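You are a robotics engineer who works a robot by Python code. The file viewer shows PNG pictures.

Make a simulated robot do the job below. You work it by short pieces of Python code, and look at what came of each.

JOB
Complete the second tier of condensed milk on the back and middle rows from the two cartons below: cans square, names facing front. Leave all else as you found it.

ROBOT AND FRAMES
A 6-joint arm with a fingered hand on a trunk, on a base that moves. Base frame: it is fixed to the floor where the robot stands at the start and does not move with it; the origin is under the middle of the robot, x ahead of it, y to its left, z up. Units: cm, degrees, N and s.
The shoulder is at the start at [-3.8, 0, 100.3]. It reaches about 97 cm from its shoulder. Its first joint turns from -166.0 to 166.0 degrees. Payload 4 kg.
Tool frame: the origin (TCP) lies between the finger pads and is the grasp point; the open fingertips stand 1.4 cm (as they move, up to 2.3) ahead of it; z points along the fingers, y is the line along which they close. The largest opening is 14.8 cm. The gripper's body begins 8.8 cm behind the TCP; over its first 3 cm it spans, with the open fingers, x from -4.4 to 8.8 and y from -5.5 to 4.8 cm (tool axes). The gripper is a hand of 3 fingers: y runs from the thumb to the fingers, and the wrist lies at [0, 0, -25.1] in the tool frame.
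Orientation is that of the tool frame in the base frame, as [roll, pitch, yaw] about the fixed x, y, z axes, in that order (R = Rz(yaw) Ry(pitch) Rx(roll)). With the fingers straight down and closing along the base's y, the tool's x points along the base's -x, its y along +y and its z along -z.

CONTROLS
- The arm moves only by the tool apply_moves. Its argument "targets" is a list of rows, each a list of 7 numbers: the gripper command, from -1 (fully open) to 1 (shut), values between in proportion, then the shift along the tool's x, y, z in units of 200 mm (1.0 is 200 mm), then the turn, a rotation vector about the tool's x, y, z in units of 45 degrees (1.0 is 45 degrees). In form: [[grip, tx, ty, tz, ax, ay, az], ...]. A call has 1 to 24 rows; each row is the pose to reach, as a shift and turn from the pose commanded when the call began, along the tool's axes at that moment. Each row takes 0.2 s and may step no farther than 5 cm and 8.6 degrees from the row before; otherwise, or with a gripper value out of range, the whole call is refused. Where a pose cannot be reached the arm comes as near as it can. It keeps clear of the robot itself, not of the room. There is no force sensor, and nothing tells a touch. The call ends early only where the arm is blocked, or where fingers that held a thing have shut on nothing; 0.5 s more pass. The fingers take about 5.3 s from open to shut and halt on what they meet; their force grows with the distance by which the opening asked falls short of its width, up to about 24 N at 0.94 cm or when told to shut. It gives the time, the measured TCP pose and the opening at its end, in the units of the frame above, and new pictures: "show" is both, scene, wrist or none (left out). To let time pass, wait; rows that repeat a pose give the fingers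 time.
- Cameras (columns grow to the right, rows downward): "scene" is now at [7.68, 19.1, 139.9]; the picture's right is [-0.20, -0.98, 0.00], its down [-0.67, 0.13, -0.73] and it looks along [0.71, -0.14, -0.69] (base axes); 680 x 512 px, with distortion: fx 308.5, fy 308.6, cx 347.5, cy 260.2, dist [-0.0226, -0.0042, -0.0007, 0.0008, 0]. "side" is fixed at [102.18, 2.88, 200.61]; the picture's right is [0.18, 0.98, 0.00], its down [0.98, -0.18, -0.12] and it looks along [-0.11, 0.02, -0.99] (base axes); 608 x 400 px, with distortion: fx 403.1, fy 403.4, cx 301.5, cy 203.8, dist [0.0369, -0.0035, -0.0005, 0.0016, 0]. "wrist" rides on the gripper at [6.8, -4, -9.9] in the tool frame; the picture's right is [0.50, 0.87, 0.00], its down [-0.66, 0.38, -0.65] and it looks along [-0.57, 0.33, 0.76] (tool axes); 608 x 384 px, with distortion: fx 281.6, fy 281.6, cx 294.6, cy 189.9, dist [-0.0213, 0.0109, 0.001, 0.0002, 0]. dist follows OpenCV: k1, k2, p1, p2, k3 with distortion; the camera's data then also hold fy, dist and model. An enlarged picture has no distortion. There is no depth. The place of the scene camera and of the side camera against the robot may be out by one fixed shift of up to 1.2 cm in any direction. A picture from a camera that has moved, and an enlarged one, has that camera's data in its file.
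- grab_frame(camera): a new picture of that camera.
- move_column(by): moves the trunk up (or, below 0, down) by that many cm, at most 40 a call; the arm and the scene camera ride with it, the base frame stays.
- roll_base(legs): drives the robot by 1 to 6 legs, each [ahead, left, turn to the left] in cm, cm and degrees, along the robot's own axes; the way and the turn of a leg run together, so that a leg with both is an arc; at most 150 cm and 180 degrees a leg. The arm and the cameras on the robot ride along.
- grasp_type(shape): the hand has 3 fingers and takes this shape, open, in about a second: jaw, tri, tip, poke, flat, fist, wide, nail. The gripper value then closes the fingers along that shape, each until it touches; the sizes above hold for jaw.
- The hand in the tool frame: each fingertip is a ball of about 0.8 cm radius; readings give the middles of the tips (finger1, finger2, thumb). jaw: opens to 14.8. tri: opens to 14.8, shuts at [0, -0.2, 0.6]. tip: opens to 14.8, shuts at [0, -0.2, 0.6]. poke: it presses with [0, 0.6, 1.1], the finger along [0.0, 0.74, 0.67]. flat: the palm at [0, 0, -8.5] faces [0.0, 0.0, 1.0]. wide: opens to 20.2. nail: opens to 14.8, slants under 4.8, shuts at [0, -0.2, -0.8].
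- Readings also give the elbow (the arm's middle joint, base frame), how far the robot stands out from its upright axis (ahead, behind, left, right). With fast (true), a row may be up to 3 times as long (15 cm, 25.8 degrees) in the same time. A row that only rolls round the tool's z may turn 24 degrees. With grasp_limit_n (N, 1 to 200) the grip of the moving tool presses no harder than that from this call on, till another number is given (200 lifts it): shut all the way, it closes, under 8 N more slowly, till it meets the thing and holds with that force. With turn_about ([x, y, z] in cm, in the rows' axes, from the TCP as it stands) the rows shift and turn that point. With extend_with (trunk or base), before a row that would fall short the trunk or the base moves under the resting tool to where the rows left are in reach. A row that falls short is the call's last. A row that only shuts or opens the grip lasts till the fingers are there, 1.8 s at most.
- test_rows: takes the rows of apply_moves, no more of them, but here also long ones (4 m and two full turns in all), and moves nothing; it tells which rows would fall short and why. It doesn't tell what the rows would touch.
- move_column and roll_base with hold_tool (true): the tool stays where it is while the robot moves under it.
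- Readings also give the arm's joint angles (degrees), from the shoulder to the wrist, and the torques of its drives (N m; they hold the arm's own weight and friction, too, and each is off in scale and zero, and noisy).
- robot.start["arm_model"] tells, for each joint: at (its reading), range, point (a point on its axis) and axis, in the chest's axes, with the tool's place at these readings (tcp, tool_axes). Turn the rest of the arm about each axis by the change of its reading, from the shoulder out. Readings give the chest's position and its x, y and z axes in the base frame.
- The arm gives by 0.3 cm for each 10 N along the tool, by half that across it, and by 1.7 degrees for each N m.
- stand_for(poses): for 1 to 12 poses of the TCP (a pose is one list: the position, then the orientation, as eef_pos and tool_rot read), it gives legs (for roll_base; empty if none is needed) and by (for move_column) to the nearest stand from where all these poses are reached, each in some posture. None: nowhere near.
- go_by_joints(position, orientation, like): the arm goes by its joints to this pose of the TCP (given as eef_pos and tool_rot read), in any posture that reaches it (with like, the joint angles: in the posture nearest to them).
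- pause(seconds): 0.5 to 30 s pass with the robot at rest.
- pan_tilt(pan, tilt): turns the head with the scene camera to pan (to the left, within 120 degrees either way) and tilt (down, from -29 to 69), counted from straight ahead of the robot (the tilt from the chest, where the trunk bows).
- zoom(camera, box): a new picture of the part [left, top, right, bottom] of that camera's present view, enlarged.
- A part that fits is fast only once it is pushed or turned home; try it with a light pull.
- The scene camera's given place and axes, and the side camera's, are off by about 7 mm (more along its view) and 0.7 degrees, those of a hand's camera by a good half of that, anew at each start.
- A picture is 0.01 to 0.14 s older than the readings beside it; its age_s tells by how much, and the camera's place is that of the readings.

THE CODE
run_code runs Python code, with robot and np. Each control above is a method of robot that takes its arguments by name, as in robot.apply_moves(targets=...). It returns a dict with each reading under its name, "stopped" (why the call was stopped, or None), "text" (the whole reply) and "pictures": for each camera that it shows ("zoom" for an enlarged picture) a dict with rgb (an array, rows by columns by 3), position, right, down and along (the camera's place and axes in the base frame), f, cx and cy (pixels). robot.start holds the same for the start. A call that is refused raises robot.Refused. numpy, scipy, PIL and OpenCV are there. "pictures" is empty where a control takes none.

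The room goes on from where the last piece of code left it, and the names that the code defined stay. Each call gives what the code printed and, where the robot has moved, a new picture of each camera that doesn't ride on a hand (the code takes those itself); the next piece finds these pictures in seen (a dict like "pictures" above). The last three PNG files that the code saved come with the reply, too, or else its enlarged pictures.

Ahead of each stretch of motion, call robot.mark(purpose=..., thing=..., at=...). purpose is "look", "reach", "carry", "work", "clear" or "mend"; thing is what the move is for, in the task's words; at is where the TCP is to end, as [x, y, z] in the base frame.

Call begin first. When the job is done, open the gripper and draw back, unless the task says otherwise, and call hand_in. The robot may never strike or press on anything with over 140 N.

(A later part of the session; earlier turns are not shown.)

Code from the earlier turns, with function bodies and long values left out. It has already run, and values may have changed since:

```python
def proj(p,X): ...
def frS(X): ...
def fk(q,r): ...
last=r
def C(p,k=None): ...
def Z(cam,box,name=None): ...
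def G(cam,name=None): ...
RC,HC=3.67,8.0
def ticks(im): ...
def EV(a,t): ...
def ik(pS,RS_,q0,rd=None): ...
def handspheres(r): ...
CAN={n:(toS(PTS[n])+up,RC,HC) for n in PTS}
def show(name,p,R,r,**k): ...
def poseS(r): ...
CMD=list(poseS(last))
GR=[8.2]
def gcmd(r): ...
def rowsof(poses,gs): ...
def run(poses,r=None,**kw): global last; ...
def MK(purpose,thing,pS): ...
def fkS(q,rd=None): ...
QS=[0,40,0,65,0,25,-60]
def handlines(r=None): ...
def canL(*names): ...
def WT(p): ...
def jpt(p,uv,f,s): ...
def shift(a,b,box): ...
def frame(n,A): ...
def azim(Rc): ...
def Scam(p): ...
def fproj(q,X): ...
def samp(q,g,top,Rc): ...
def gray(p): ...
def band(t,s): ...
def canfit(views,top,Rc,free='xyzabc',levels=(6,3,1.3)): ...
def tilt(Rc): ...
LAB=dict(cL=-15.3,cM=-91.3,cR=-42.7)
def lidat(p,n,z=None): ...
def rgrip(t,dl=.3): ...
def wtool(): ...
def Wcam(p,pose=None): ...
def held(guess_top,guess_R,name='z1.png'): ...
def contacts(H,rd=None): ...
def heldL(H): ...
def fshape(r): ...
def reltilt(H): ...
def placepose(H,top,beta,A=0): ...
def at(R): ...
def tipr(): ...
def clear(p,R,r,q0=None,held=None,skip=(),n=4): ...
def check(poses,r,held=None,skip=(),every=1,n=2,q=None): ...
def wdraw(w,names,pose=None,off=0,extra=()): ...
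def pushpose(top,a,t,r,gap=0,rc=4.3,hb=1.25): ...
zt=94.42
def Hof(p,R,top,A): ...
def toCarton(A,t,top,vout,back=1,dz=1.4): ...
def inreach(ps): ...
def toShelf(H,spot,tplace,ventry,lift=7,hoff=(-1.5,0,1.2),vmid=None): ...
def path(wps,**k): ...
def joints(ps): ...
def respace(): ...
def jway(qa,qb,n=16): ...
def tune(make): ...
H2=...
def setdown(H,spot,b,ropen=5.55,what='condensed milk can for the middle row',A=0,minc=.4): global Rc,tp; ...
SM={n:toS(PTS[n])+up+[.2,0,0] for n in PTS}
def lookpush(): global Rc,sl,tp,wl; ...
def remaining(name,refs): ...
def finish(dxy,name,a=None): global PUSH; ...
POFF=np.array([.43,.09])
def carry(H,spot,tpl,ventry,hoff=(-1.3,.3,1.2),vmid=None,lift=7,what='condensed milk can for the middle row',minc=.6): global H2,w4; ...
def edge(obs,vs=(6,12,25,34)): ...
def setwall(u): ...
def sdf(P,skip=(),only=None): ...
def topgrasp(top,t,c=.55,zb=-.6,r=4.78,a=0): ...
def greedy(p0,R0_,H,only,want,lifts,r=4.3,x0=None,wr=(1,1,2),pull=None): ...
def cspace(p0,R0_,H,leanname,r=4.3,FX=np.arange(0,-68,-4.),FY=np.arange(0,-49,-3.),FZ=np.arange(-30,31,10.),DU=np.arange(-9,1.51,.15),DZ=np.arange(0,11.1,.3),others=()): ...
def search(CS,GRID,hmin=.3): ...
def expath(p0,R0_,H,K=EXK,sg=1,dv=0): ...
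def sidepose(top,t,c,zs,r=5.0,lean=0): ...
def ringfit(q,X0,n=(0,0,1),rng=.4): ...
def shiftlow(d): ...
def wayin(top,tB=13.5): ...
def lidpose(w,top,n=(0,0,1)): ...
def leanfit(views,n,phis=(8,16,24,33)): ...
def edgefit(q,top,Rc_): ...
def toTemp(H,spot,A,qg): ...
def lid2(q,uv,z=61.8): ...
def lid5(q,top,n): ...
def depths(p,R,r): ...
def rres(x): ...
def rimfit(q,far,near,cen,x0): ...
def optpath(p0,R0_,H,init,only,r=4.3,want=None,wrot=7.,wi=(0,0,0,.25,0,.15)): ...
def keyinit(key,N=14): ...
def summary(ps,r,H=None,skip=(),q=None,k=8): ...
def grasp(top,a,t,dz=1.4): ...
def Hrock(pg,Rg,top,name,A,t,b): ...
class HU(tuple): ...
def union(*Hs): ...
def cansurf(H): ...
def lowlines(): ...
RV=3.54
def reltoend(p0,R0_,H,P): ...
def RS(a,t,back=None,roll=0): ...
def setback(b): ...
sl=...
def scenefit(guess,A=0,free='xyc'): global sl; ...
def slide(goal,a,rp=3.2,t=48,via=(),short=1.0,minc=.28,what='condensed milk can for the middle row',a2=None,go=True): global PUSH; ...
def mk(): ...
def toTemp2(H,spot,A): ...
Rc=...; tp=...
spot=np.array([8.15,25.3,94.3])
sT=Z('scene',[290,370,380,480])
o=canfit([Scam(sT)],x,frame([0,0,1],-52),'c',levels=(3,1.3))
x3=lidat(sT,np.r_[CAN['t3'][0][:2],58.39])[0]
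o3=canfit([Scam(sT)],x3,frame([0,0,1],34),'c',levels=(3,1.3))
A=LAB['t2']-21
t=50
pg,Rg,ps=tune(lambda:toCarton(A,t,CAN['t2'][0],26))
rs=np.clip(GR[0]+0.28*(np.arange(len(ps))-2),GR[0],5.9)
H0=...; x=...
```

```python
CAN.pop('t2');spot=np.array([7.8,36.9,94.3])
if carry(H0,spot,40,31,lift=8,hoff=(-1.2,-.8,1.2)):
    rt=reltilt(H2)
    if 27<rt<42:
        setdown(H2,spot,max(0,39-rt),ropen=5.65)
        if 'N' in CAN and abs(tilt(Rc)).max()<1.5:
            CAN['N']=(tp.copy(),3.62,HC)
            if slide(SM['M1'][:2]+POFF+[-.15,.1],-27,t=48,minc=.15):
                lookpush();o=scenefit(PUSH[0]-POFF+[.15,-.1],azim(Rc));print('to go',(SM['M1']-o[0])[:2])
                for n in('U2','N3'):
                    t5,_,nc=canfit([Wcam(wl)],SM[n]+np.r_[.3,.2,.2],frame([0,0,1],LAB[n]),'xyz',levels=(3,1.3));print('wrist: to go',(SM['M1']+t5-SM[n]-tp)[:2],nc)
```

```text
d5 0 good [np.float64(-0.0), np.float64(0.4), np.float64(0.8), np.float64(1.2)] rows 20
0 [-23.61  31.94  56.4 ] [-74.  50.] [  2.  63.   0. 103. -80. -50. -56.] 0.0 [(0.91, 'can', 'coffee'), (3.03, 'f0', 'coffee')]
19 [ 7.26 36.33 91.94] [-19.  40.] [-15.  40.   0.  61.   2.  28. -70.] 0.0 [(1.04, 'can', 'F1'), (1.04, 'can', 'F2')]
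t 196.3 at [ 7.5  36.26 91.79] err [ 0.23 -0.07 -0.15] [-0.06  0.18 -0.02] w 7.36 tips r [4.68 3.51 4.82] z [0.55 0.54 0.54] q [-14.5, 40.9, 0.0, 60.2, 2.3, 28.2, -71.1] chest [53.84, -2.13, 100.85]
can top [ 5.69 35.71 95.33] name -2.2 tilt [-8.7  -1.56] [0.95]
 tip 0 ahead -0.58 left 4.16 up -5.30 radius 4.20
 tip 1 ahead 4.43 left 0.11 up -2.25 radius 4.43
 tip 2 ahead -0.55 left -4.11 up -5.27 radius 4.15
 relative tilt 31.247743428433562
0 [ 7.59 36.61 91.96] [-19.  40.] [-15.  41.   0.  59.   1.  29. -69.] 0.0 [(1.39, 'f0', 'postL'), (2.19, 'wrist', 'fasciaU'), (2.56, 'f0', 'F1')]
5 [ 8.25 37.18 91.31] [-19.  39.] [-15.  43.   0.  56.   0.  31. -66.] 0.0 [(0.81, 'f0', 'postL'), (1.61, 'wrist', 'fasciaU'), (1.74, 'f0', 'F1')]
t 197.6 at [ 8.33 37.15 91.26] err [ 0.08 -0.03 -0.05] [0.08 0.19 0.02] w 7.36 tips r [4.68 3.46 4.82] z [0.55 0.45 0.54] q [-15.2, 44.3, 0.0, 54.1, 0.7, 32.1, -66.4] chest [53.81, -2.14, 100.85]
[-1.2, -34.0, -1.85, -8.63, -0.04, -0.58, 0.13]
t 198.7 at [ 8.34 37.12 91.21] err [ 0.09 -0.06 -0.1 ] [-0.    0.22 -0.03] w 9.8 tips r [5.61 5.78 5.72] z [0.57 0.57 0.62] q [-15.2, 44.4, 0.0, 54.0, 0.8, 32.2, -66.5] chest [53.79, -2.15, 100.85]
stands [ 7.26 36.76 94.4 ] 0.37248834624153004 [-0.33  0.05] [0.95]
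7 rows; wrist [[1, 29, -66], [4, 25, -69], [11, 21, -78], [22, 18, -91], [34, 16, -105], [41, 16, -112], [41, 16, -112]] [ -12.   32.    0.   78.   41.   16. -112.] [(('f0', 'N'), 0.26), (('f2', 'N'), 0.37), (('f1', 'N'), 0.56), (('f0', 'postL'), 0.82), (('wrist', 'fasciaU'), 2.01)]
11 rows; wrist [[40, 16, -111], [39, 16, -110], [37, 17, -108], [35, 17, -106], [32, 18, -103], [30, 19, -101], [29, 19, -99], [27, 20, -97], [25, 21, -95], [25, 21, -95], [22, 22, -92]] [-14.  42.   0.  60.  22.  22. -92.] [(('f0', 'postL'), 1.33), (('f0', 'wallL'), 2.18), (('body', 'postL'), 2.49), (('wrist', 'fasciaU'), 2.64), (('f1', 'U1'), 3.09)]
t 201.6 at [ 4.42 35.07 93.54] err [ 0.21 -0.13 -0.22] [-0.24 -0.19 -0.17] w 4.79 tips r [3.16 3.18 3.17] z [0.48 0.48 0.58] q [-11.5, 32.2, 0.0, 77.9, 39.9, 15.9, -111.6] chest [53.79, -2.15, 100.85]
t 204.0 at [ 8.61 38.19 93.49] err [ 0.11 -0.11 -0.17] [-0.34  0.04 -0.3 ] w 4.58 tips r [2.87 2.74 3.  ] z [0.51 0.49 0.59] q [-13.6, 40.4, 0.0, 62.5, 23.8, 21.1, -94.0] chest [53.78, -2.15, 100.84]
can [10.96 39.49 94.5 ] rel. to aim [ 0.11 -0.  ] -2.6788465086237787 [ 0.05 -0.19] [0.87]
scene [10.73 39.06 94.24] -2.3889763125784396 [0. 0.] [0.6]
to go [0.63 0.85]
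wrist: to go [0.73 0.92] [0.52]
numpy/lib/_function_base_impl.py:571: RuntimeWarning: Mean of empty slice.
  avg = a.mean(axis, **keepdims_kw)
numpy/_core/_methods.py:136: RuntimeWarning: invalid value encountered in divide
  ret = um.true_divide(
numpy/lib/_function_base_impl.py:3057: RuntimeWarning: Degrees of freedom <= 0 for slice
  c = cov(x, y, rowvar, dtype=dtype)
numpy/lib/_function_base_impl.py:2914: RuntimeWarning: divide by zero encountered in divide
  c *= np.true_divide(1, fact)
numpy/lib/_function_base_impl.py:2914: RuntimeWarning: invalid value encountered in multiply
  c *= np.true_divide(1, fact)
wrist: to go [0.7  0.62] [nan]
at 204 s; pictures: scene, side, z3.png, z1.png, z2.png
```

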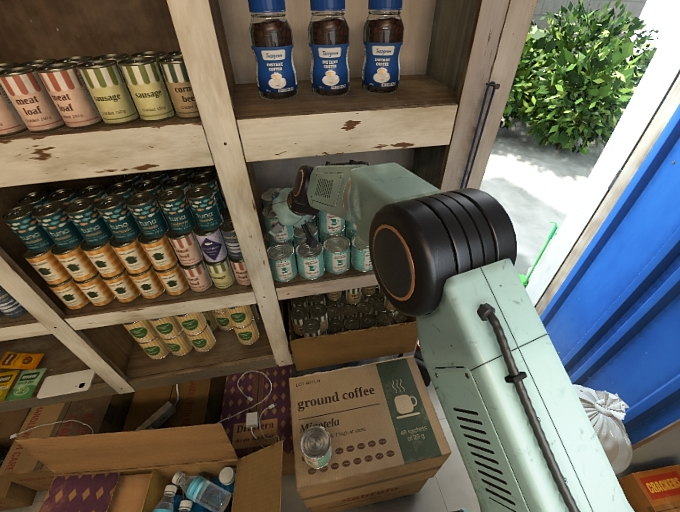

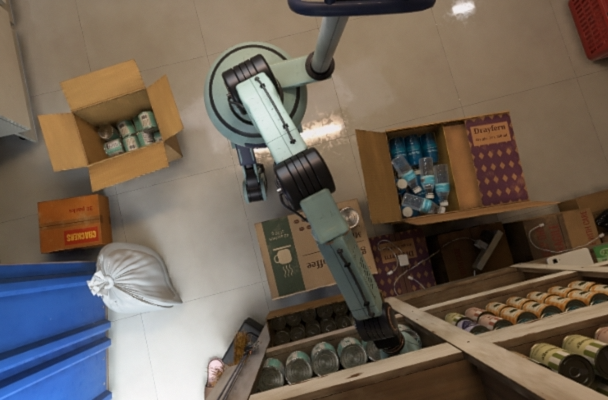

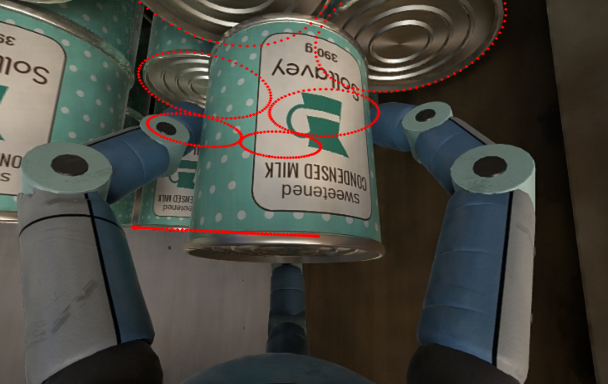

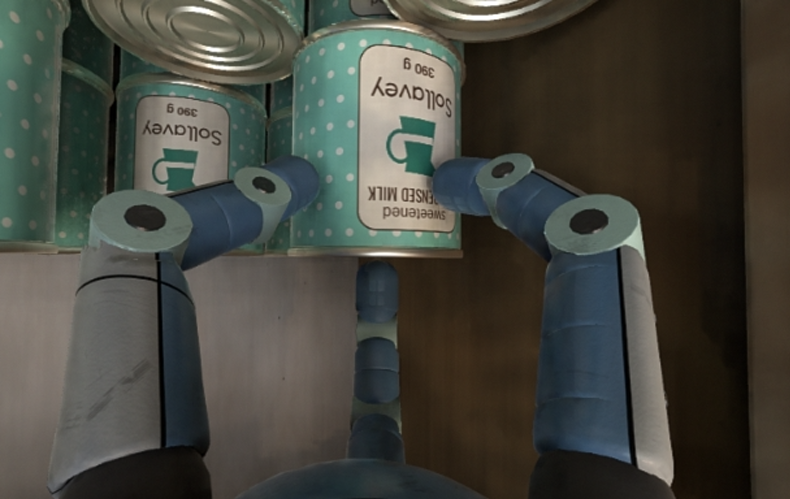

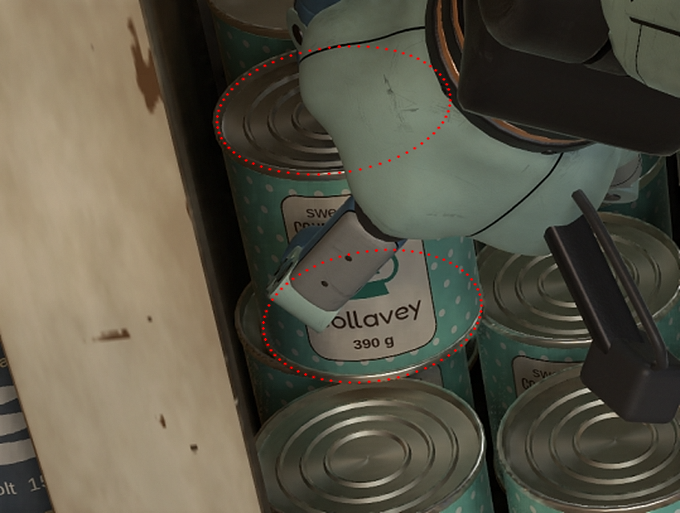

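```python
PE=pushpose([*(PUSH[0]+[.66,.87]),zt],-26,48,3.2)
MK('work','condensed milk can for the middle row',PE[0])
finish([.66,.87],'N1',a=-26); LAB['N1']=-2
lookpush();o=scenefit(PUSH[0]-POFF+[.15,-.2],azim(Rc));print((SM['M1']-o[0])[:2])
A=LAB['t3']+0;t=50
pg,Rg,ps=tune(lambda:toCarton(A,t,CAN['t3'][0],31))
rs=np.clip(GR[0]+0.28*(np.arange(len(ps))-2),GR[0],5.9)
print(summary(ps,rs,skip=('N1',)))
```

```text
t 205.1 at [ 9.27 39.04 93.39] err [ 0.13 -0.17 -0.27] [-0.29 -0.07  0.27] w 4.47 tips r [2.82 2.94 3.11] z [0.59 0.68 0.57] q [-14.4, 41.9, 0.0, 59.6, 19.7, 21.8, -89.2] chest [53.78, -2.16, 100.84]
can [11.87 40.29 94.52] rel. to aim [ 0.36 -0.07] -1.7641341475274934 [ 0.01 -0.2 ] [0.87]
scene [11.58 39.83 94.24] -1.9474043487683643 [0. 0.] [0.58]
[-0.22  0.08]
d5 0 good [np.float64(-0.8), np.float64(-0.4), np.float64(-0.0), np.float64(0.4)] rows 23
23 rows; wrist [[21, 20, -91], [29, 8, -96], [29, -5, -81], [45, -20, -75], [62, -36, -69], [80, -52, -63], [86, -59, -58], [81, -59, -55]] [-50.  69.   0. 109.  81. -59. -55.] [(('f0', 'postL'), 0.7), (('f2', 't3'), 0.75), (('f0', 't3'), 0.75), (('f1', 't3'), 0.79), (('f2', 'coffee'), 1.26), (('f0', 'coffee'), 1.26), (('f0', 'wallL'), 2.22), (('body', 'postL'), 2.27)]
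0.7
at 205 s; pictures: scene, side, z1.png, z2.png
```

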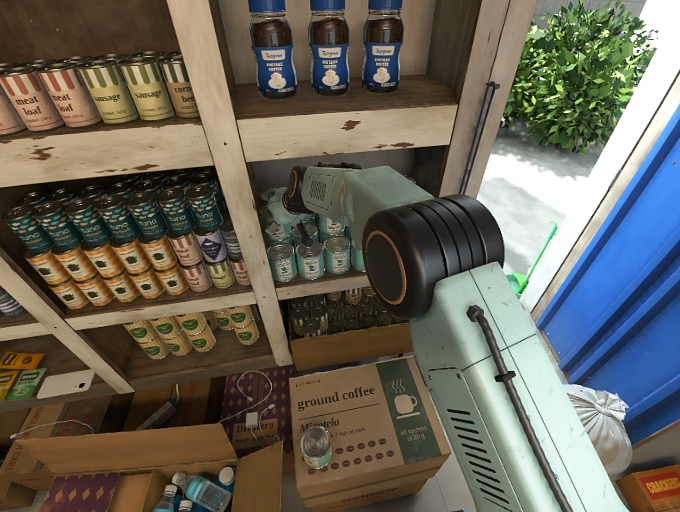

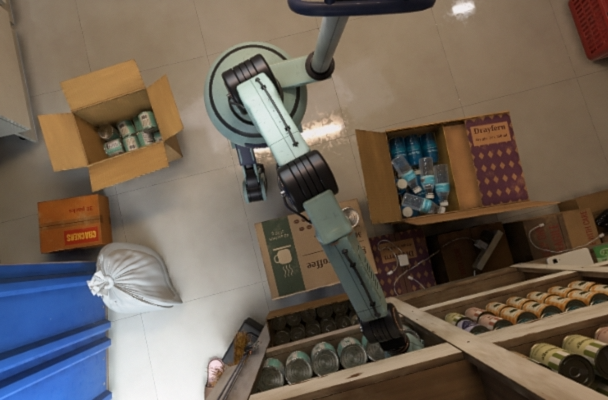

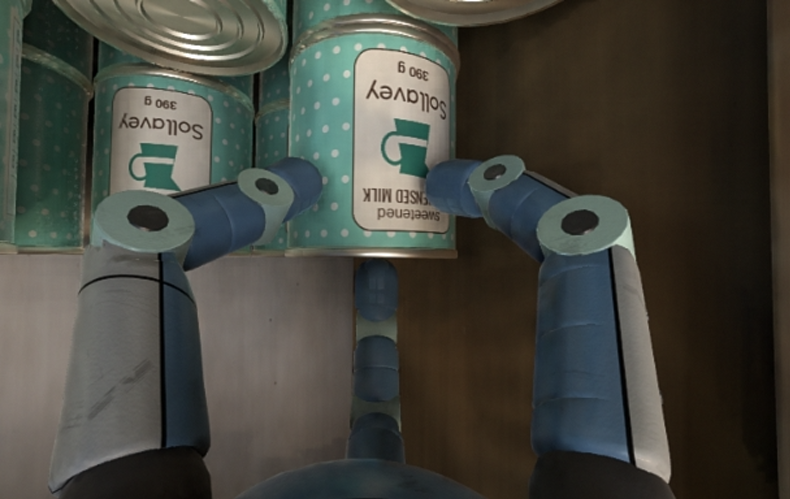

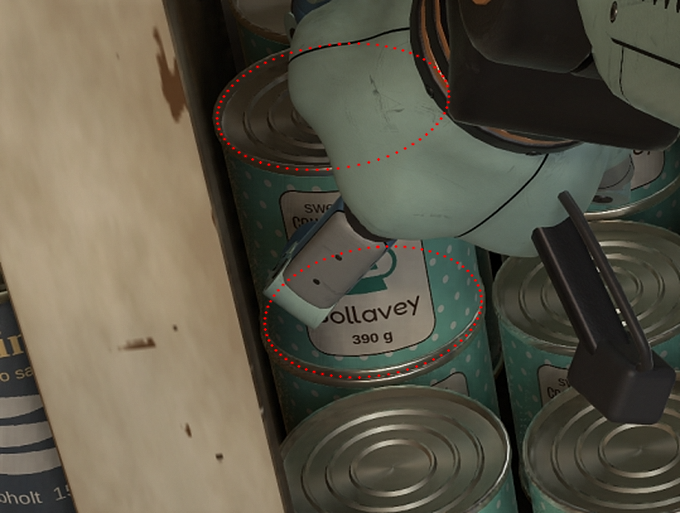

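```python
MK('reach','condensed milk can on the coffee carton',pg)
run(ps+[ps[-1]],list(rs)+[.8]);Hm=Hrock(pg,Rg,CAN['t3'][0],LAB['t3'],A,t,9)
H0=held(pg+Rg@Hm[0],Rg@Hm[1]);contacts(H0)
s7=Z('scene',[255,165,385,265],'z2.png');x=lidat(s7,SM['M1']+[0,0,8])[0];SM['N1']=x;print(x-SM['M1'])
x3=lidat(s7,SM['M3']+[0,0,8])[0];print(x3-SM['M3'], x-x3)
```

```text
t 211.9 at [-33.86  36.67  55.2 ] err [ 0.05 -0.02  0.12] [0.28 0.76 0.18] w 7.24 tips r [4.9  3.67 4.4 ] z [0.53 0.53 0.47] q [-49.8, 68.2, 0.0, 109.7, 80.3, -58.5, -55.5] chest [53.77, -2.16, 100.85]
can top [-35.1   37.82  58.24] name 34.6 tilt [-7.52  4.01] [0.93]
 tip 0 ahead -0.14 left 4.10 up -5.20 radius 4.10
 tip 1 ahead 4.24 left -0.36 up -1.33 radius 4.26
 tip 2 ahead -0.10 left -4.18 up -5.09 radius 4.18
 relative tilt 41.50082562056997
[ 0.21 -0.07  8.  ]
[-0.09 -0.07  8.  ] [ 0.35 15.34  0.  ]
at 212 s; pictures: scene, side, z1.png, z2.png
```

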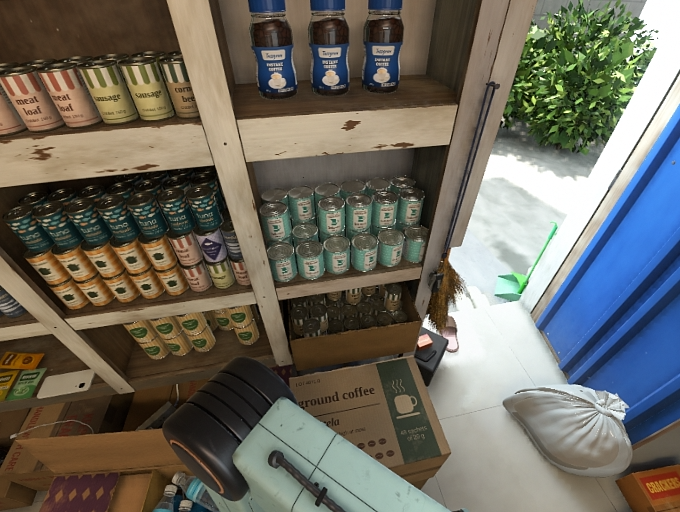

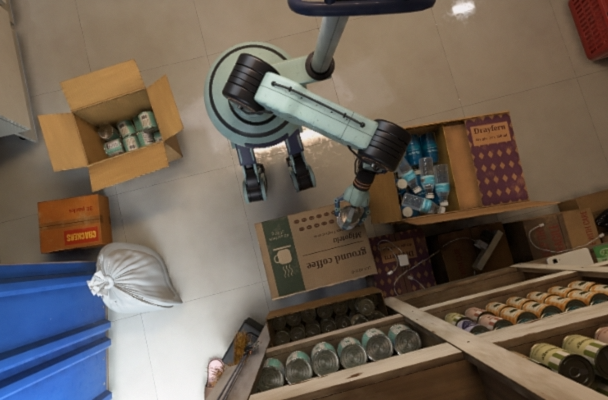

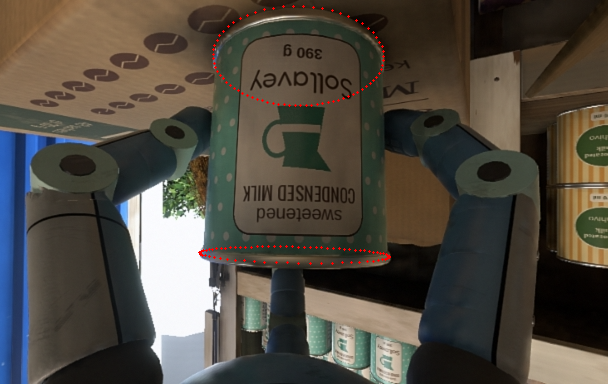

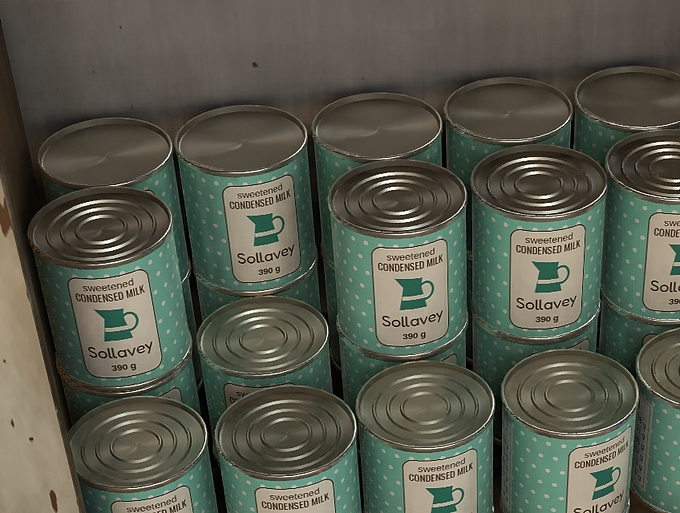

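```python
print(RC,RV,HC,CAN['N1'],CAN['N3'],CAN['M2'],CAN['F2'])
t3=CAN.pop('t3');spot=np.array([7.3,32.5,94.3])
pp,Rp=placepose(H0,spot,0,0)
for uu in (7.5,7.3,7.0,6.6):
    pp,Rp=placepose(H0,np.array([uu,32.5,94.3]),0,0)
    print(uu);summary([(pp,Rp)],5.6,k=4);summary([(pp,Rp)],4.9,k=4)
```

```text
3.67 3.54 8.0 (array([11.3 , 40.46, 94.46]), 3.67, 8.0) (array([11.29, 24.84, 94.46]), 3.67, 8.0) (array([11.56, 32.6 , 86.46]), 3.67, 8.0) (array([ 3.2 , 32.24, 86.46]), 3.67, 8.0)
7.5
ik [ -17.41   38.17    0.     73.88  119.59  -19.07 -172.  ]
1 rows; wrist [[120, -19, -172]] [ -17.   38.    0.   74.  120.  -19. -172.] [(('f2', 'N3'), 0.47), (('f0', 'N1'), 1.13), (('f1', 'U2'), 1.25), (('f0', 'F1'), 1.35)]
ik [ -17.41   38.17    0.     73.88  119.59  -19.07 -172.  ]
1 rows; wrist [[120, -19, -172]] [ -17.   38.    0.   74.  120.  -19. -172.] [(('f2', 'N3'), 0.6), (('f0', 'N1'), 1.33), (('f1', 'U2'), 1.79), (('f0', 'F1'), 1.8)]
7.3
ik [ -17.45   37.94    0.     74.24  119.61  -19.06 -172.  ]
1 rows; wrist [[120, -19, -172]] [ -17.   38.    0.   74.  120.  -19. -172.] [(('f2', 'N3'), 0.64), (('f0', 'N1'), 1.29), (('f0', 'F1'), 1.32), (('f2', 'F3'), 1.44)]
ik [ -17.45   37.94    0.     74.24  119.61  -19.06 -172.  ]
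1 rows; wrist [[120, -19, -172]] [ -17.   38.    0.   74.  120.  -19. -172.] [(('f2', 'N3'), 0.76), (('f0', 'N1'), 1.48), (('f0', 'F1'), 1.74), (('f2', 'F3'), 1.78)]
7.0
ik [ -17.49   37.59    0.     74.78  119.65  -19.04 -172.  ]
1 rows; wrist [[120, -19, -172]] [ -17.   38.    0.   75.  120.  -19. -172.] [(('f2', 'N3'), 0.91), (('f0', 'F1'), 1.29), (('f2', 'F3'), 1.43), (('f0', 'N1'), 1.53)]
ik [ -17.49   37.59    0.     74.78  119.65  -19.04 -172.  ]
1 rows; wrist [[120, -19, -172]] [ -17.   38.    0.   75.  120.  -19. -172.] [(('f2', 'N3'), 1.01), (('f0', 'F1'), 1.67), (('f0', 'N1'), 1.7), (('f2', 'F3'), 1.73)]
6.6
ik [ -17.55   37.13    0.     75.5   119.71  -19.02 -172.  ]
1 rows; wrist [[120, -19, -172]] [ -18.   37.    0.   75.  120.  -19. -172.] [(('f2', 'N3'), 1.27), (('f0', 'F1'), 1.28), (('f2', 'F3'), 1.43), (('f0', 'N1'), 1.86)]
ik [ -17.55   37.13    0.     75.5   119.71  -19.02 -172.  ]
1 rows; wrist [[120, -19, -172]] [ -18.   37.    0.   75.  120.  -19. -172.] [(('f2', 'N3'), 1.35), (('f0', 'F1'), 1.61), (('f2', 'F3'), 1.69), (('f0', 'F2'), 1.97)]
at 212 s; pictures: none, as the robot has not moved
```

```python
CAN['N1']=(np.array([11.8,40.25,94.46]),RC,HC);CAN['N3']=(np.array([11.38,24.82,94.46]),RC,HC)
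spot=np.array([7.3,32.6,94.3])
ok=carry(H0,spot,41,31,lift=8,hoff=(-1.2,0,1.2))
if not ok: CAN['t3']=t3
```

```text
d5 0 good [np.float64(-0.4), np.float64(-0.0)] rows 24
0 [-33.91  36.69  56.42] [34. 50.] [-51.  67.   0. 111.  81. -59. -56.] 0.0 [(0.78, 'can', 'coffee'), (3.05, 'f0', 'coffee')]
23 [ 7.28 32.3  92.1 ] [ 0. 41.] [-16.  39.   0.  64. -28.  29. -27.] 0.0 [(0.98, 'can', 'M2'), (1.02, 'can', 'F2')]
t 217.2 at [ 7.51 32.12 91.71] err [ 0.23 -0.18 -0.39] [-0.18  0.07 -0.12] w 7.09 tips r [5.06 2.92 4.45] z [0.53 0.5  0.55] q [-16.0, 39.6, 0.0, 63.5, -27.6, 28.6, -26.8] chest [53.82, -2.14, 100.85]
can top [ 5.21 32.63 95.19] name -2.3 tilt [-9.46  1.52] [0.94]
 tip 0 ahead -0.31 left 4.13 up -5.14 radius 4.14
 tip 1 ahead 4.27 left -0.34 up -2.31 radius 4.28
 tip 2 ahead -0.17 left -4.10 up -5.08 radius 4.10
 relative tilt 31.508726046174836
at 217 s; pictures: scene, side, z3.png
```

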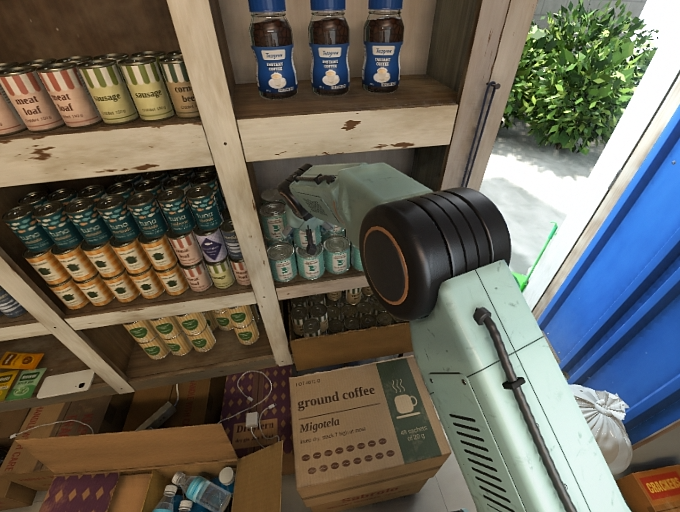

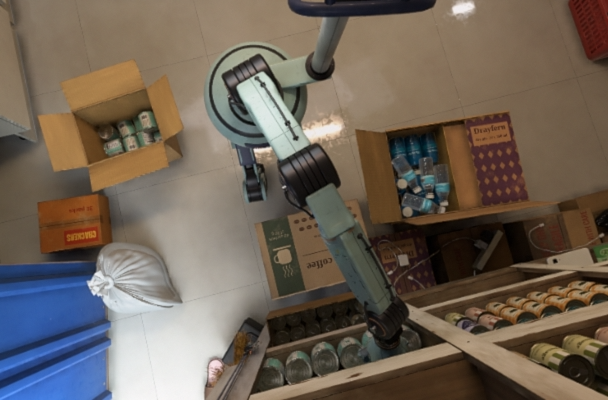

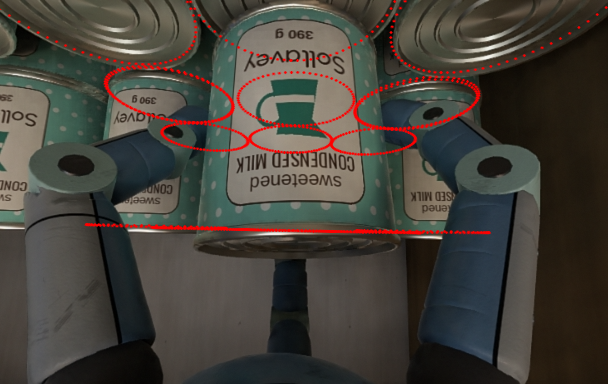

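```python
for b in (4,6,7.5):
    pp,Rp=placepose(H2,spot,b,0);print(b,pp,at(Rp));summary([(pp,Rp)],5.6,k=6)
setdown(H2,spot,max(0,39-reltilt(H2)),ropen=5.6)
```

```text
4 [ 8.48 32.3  91.25] [ 0.32 35.51]
1 rows; wrist [[-18, 39, -34]] [-16.  45.   0.  52. -18.  39. -34.] [(('wrist', 'fasciaU'), 0.35), (('f1', 'U2'), 1.1), (('f2', 'N3'), 1.16), (('f0', 'N1'), 1.47), (('f2', 'F3'), 1.79), (('f0', 'F1'), 1.94)]
6 [ 8.31 32.3  91.41] [ 0.32 37.51]
1 rows; wrist [[-21, 35, -31]] [-16.  43.   0.  56. -21.  35. -31.] [(('wrist', 'fasciaU'), 1.15), (('f2', 'N3'), 1.25), (('f1', 'U2'), 1.37), (('f0', 'N1'), 1.56), (('f2', 'F3'), 1.88), (('f0', 'F1'), 2.03)]
7.5 [ 8.17 32.3  91.53] [ 0.32 39.01]
1 rows; wrist [[-23, 32, -29]] [-16.  42.   0.  59. -23.  32. -29.] [(('f2', 'N3'), 1.32), (('f1', 'U2'), 1.59), (('f0', 'N1'), 1.63), (('wrist', 'fasciaU'), 1.77), (('f2', 'F3'), 1.95), (('f0', 'F1'), 2.11)]
0 [ 7.84 32.3  92.17] [ 0. 40.] [-16.  40.   0.  61. -24.  31. -28.] 0.0 [(1.57, 'f2', 'N3'), (2.07, 'f0', 'N1'), (2.08, 'wrist', 'fasciaU')]
4 [ 8.17 32.3  91.53] [ 0. 39.] [-16.  42.   0.  59. -23.  32. -29.] 0.0 [(1.32, 'f2', 'N3'), (1.59, 'f1', 'U2'), (1.62, 'f0', 'N1')]
t 218.2 at [ 8.25 32.2  91.59] err [ 0.08 -0.09  0.06] [-0.26 -0.07  0.09] w 7.09 tips r [5.06 2.92 4.45] z [0.53 0.5  0.55] q [-15.7, 42.2, 0.0, 57.9, -22.8, 32.7, -29.3] chest [53.81, -2.14, 100.85]
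[-1.38, -32.68, -1.71, -8.23, -0.16, -0.52, 0.11]
t 219.5 at [ 8.45 32.09 91.31] err [ 0.28 -0.21 -0.22] [-0.14  0.08  0.09] w 9.89 tips r [5.67 5.67 5.59] z [0.58 0.61 0.6 ] q [-15.7, 42.4, 0.0, 57.8, -22.6, 32.8, -29.4] chest [53.79, -2.15, 100.85]
stands [ 6.81 32.63 94.45] 0.2818675595482471 [ 0.06 -0.19] [0.94]
at 220 s; pictures: scene, side, z1.png, z2.png
```

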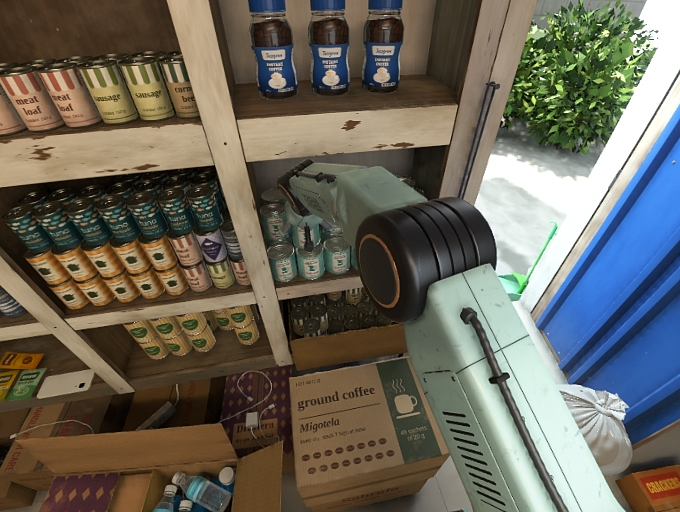

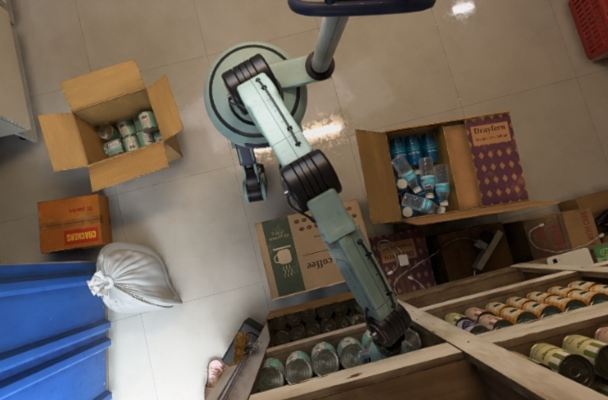

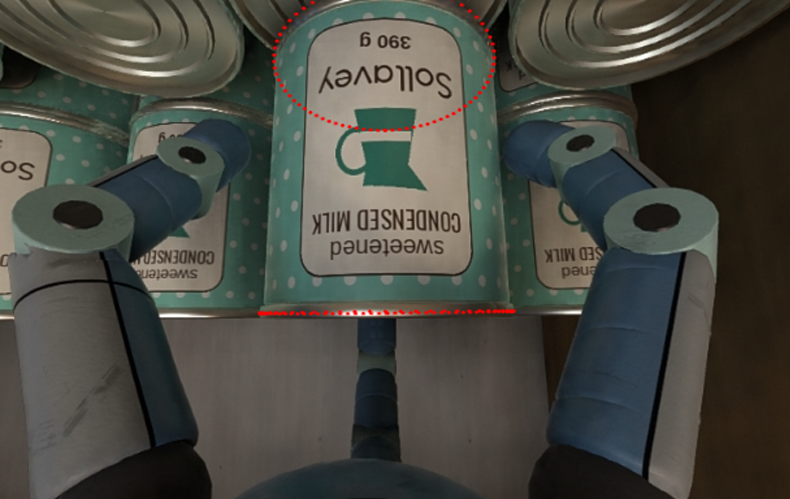

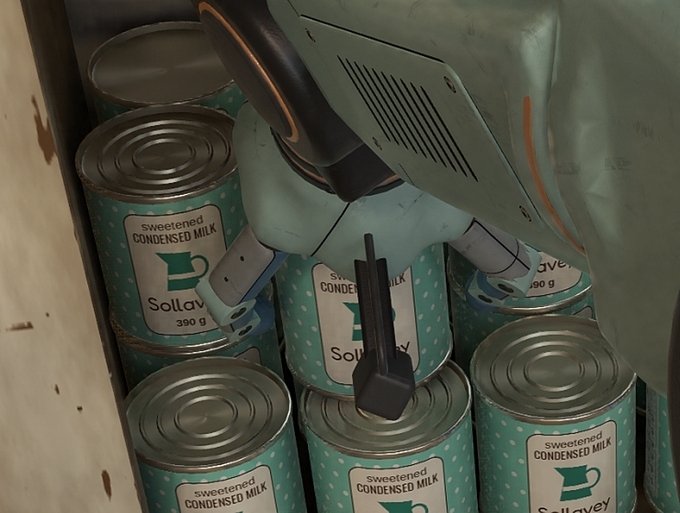

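```python
CAN['N']=(tp.copy(),3.62,HC)
goal=np.array([11.6,32.58])
if slide(goal,0,t=46,minc=.15):
    lookpush();o=scenefit(PUSH[0]-POFF+[.15,-.2],azim(Rc));print((SM['M2']-o[0])[:2])
```

```text
7 rows; wrist [[-25, 31, -28], [-30, 27, -23], [-34, 25, -18], [-40, 22, -13], [-45, 21, -7], [-49, 20, -4], [-49, 20, -4]] [-18.  30.   0.  80. -49.  20.  -4.] [(('f0', 'N'), 0.25), (('f2', 'N'), 0.26), (('f1', 'N'), 0.51), (('f2', 'N3'), 1.41), (('f0', 'N1'), 1.67)]
10 rows; wrist [[-48, 20, -4], [-47, 20, -5], [-45, 21, -7], [-43, 21, -9], [-42, 22, -11], [-40, 22, -13], [-38, 23, -15], [-37, 23, -17], [-36, 24, -18], [-33, 25, -20]] [-16.  39.   0.  63. -33.  25. -20.] [(('f2', 'N3'), 1.36), (('f0', 'N1'), 1.51), (('wrist', 'fasciaU'), 2.79), (('f1', 'U2'), 3.03), (('body', 'fasciaU'), 3.25)]
t 222.3 at [ 3.63 32.63 93.71] err [ 0.19 -0.   -0.14] [-0.02  0.06 -0.21] w 4.65 tips r [3.23 3.19 3.24] z [0.58 0.51 0.61] q [-17.9, 31.0, 0.0, 79.4, -48.0, 20.1, -4.0] chest [53.79, -2.15, 100.85]
t 224.6 at [ 8.08 32.61 93.58] err [ 0.05  0.01 -0.17] [-0.08  0.24 -0.24] w 4.79 tips r [3.17 3.19 3.24] z [0.55 0.51 0.61] q [-16.5, 38.0, 0.0, 65.9, -35.4, 24.1, -18.1] chest [53.77, -2.15, 100.84]
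can [10.7  32.64 94.41] rel. to aim [0.1  0.05] -1.4822329835205623 [0.25 0.07] [0.87]
scene [10.36 32.39 94.24] -1.7062443706546646 [0. 0.] [0.34]
[ 1.   -0.06]
at 225 s; pictures: scene, side, z1.png, z2.png
```

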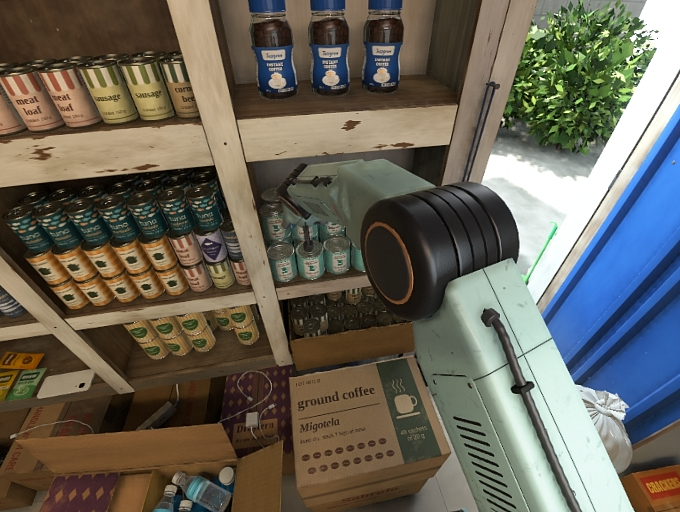

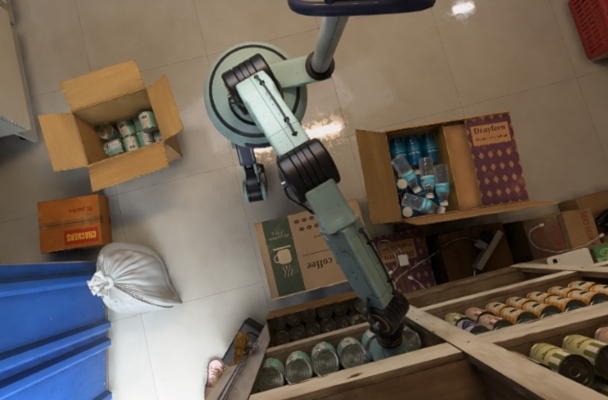

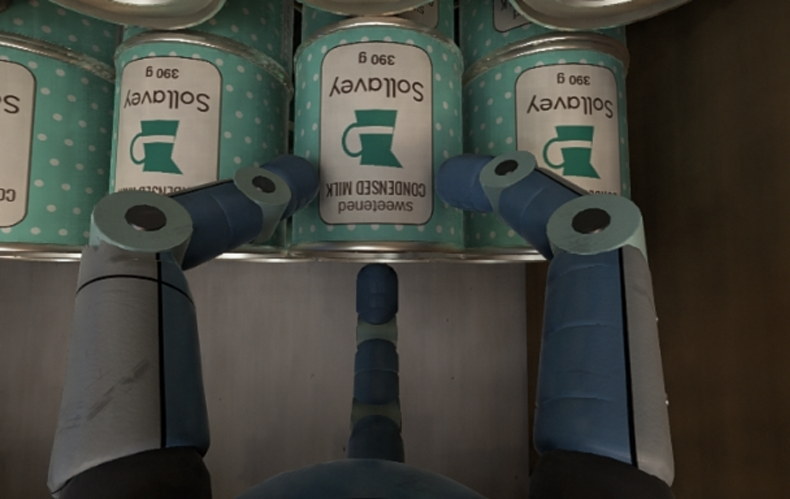

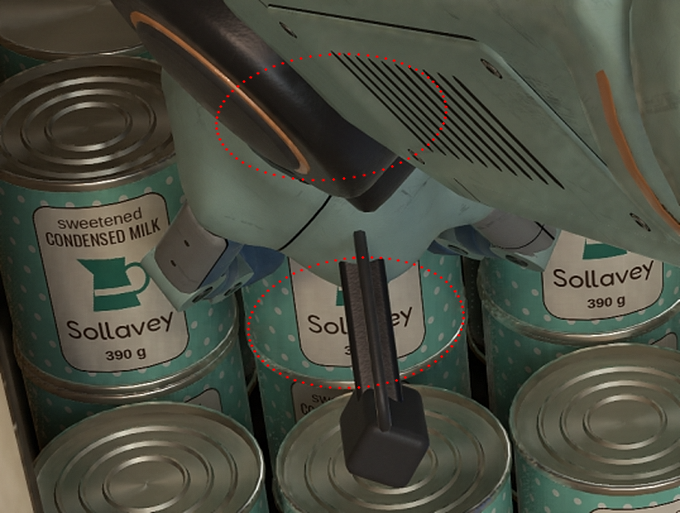

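```python
PE=pushpose([*(PUSH[0]+[.97,-.08]),zt],.5,46,3.2)
MK('work','condensed milk can for the middle row',PE[0])
finish([.97,-.08],'N2',a=.5)
lookpush();o=scenefit(PUSH[0]-POFF+[.15,-.2],azim(Rc));print((SM['M2']-o[0])[:2])
```

```text
t 225.8 at [ 9.13 32.38 93.6 ] err [ 0.13 -0.15 -0.15] [-0.02  0.19 -0.18] w 4.8 tips r [3.17 3.19 3.24] z [0.55 0.51 0.61] q [-16.3, 39.8, 0.0, 62.4, -33.4, 25.7, -20.1] chest [53.78, -2.15, 100.84]
can [11.67 32.61 94.43] rel. to aim [0.1 0.1] -1.7361037296895114 [0.13 0.02] [0.87]
scene [11.37 32.2  94.24] -1.676297360601307 [0. 0.] [0.36]
[-0.    0.13]
at 226 s; pictures: scene, side, z1.png, z2.png
```

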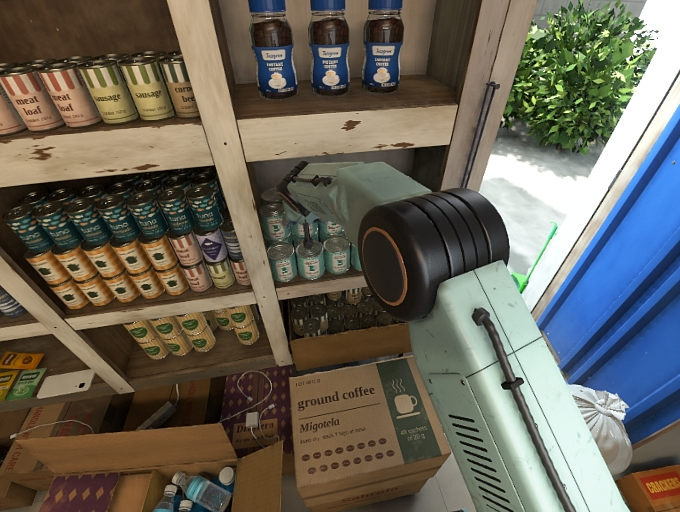

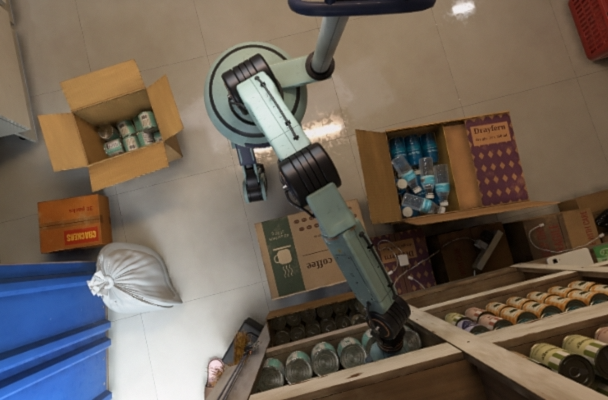

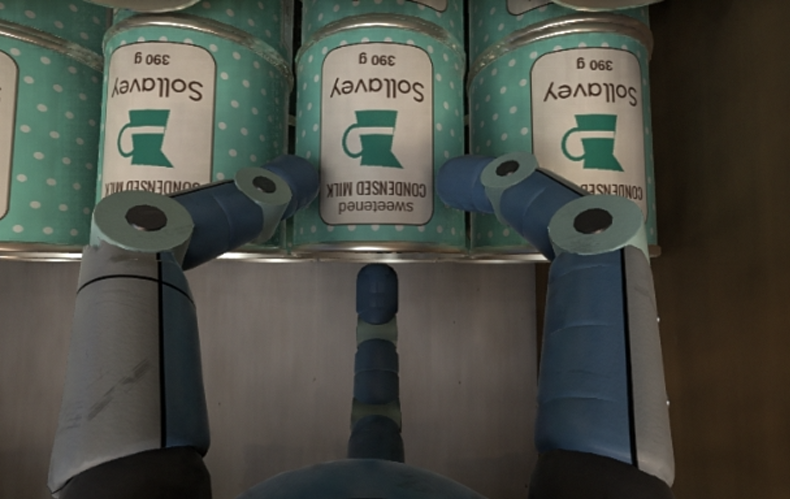

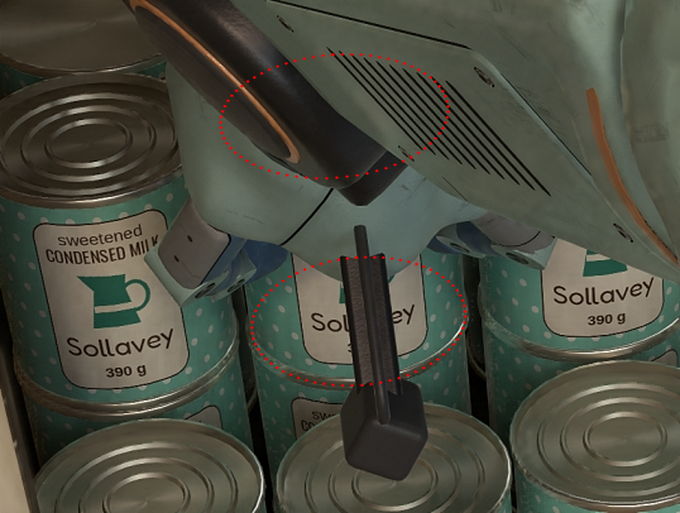

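```python
sc=C(G('scene'))
h=EV(*at(CMD[1]))[0]
cands={}
for name,(pe,a_,t_) in {'a':([-22,28,84],0,47),'b':([-26,26,76],0,45),'c':([-28,24,72],0,42),'d':([-30,28,72],0,40),'e':([-26,24,70],-5,45),'f':([-30,24,76],0,35),'g':([-32,22,72],0,45)}.items():
    ps=path([(CMD[0]-4*h+[0,0,.3],CMD[1],2.5),(np.array([-5.,31,94.]),RS(0,46),4.0),(np.array([-12.,30,91.]),RS(0,46),4.4),(np.array(pe,float),RS(a_,t_),4.4)],vmax=4.4,wmax=7.8)
    rs=np.clip(GR[0]+0.42*(np.arange(len(ps))-1),GR[0],8.2)
    print(name);summary(ps,rs,skip=('N2',),k=4)
    q=last['joint angles']
    for p,R in ps:q,_=ik(p,R,q)
    J=fk(q,last)[2];print('  elbow px',proj(sc,J[3]).round(),'wrist px',proj(sc,J[5]).round(), robot.test_rows(targets=rowsof(ps,list(rs)))['text'][:80]);cands[name]=(ps,rs)
J=fk(last['joint angles'],last)[2];print('now',proj(sc,J[3]).round(),proj(sc,J[5]).round())
J=fk([-49.8, 68.2, 0.0, 109.7, 80.3, -58.5, -55.5],last)[2];print('carton',proj(sc,J[3]).round(),proj(sc,J[5]).round())
```

```text
a
10 rows; wrist [[-37, 24, -16], [-43, 22, -10], [-52, 19, 1], [-65, 17, 14], [-80, 16, 30], [-100, 17, 51], [-118, 19, 71], [-132, 24, 87], [-141, 30, 97], [-144, 33, 101]] [ -23.   14.    0.  138. -144.   33.  101.] [(('f2', 'N3'), 2.03), (('f0', 'N1'), 2.26), (('f1', 'N3'), 3.46), (('f1', 'N1'), 3.55)]
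  elbow px [[670. 211.]] wrist px [[365. 369.]] every row is in reach
fingertips at the last pose, as now bent (base frame): [[1
b
12 rows; wrist [[-37, 24, -16], [-52, 19, 1], [-80, 16, 30], [-117, 19, 70], [-143, 29, 98], [-155, 42, 112]] [ -20.   26.    0.  143. -157.   46.  115.] [(('f2', 'N3'), 2.02), (('f0', 'N1'), 2.25), (('f1', 'N3'), 3.46), (('f1', 'N1'), 3.55)]
  elbow px [[499. 224.]] wrist px [[383. 414.]] every row is in reach
fingertips at the last pose, as now bent (base frame): [[1
c
13 rows; wrist [[-37, 24, -16], [-52, 19, 1], [-80, 16, 30], [-117, 19, 70], [-144, 27, 98], [-157, 39, 112], [-163, 50, 118]] [ -17.   32.    0.  145. -163.   50.  118.] [(('f2', 'N3'), 2.03), (('f0', 'N1'), 2.26), (('f1', 'N3'), 3.46), (('f1', 'N1'), 3.55)]
  elbow px [[467. 232.]] wrist px [[396. 427.]] every row is in reach
fingertips at the last pose, as now bent (base frame): [[9
d
14 rows; wrist [[-37, 24, -17], [-51, 19, -1], [-75, 16, 25], [-109, 18, 62], [-133, 24, 88], [-146, 33, 104], [-152, 44, 115]] [ -25.   31.    0.  145. -153.   47.  117.] [(('f2', 'N3'), 1.98), (('f0', 'N1'), 2.21), (('f1', 'N3'), 3.45), (('f1', 'N1'), 3.54)]
  elbow px [[437. 244.]] wrist px [[372. 441.]] every row is in reach
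fingertips at the last pose, as now bent (base frame): [[9
e
ik [ -16.15   28.9     0.    138.68 -164.     44.33  114.32]
ik [ -16.62   34.09    0.    140.43 -164.     50.84  115.5 ]
ik [ -16.85   36.95    0.    141.09 -164.     54.17  116.14]
14 rows; wrist [[-37, 24, -17], [-51, 20, -1], [-75, 16, 25], [-111, 18, 62], [-144, 25, 95], [-161, 37, 112], [-164, 51, 115]] [ -17.   37.    0.  141. -164.   54.  116.] [(('f2', 'N3'), 1.97), (('f0', 'N1'), 2.2), (('f1', 'N3'), 3.45), (('f1', 'N1'), 3.54)]
  elbow px [[438. 245.]] wrist px [[390. 427.]] would fall short: row 13, 14 (row 13: joint 4 at its end (1 is at the shoulder);
f
13 rows; wrist [[-37, 24, -16], [-52, 19, 0], [-78, 16, 28], [-112, 18, 64], [-133, 21, 86], [-149, 27, 104], [-157, 33, 112]] [ -17.   19.    0.  146. -157.   33.  112.] [(('f2', 'N3'), 2.01), (('f0', 'N1'), 2.24), (('f1', 'N3'), 3.46), (('f1', 'N1'), 3.54)]
  elbow px [[585. 210.]] wrist px [[400. 408.]] every row is in reach
fingertips at the last pose, as now bent (base frame): [[9
g
ik [ -17.13   25.48    0.    147.   -161.31   49.    116.88]
ik [ -16.73   31.52    0.    147.   -162.19   53.56  118.68]
ik [ -16.5    35.07    0.    147.   -162.73   56.61  119.73]
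14 rows; wrist [[-37, 24, -16], [-52, 19, 0], [-79, 16, 28], [-116, 19, 68], [-144, 27, 97], [-158, 41, 113], [-162, 54, 119]] [ -17.   35.    0.  147. -163.   57.  120.] [(('f2', 'N3'), 2.01), (('f0', 'N1'), 2.24), (('f1', 'N3'), 3.46), (('f1', 'N1'), 3.54)]
  elbow px [[448. 240.]] wrist px [[404. 444.]] would fall short: row 12, 13, 14 (row 12: joint 3 at its end (1 is at the should
now [[428. 251.]] [[301. 186.]]
carton [[234. 424.]] [[262. 524.]]
at 226 s; pictures: scene, side
```

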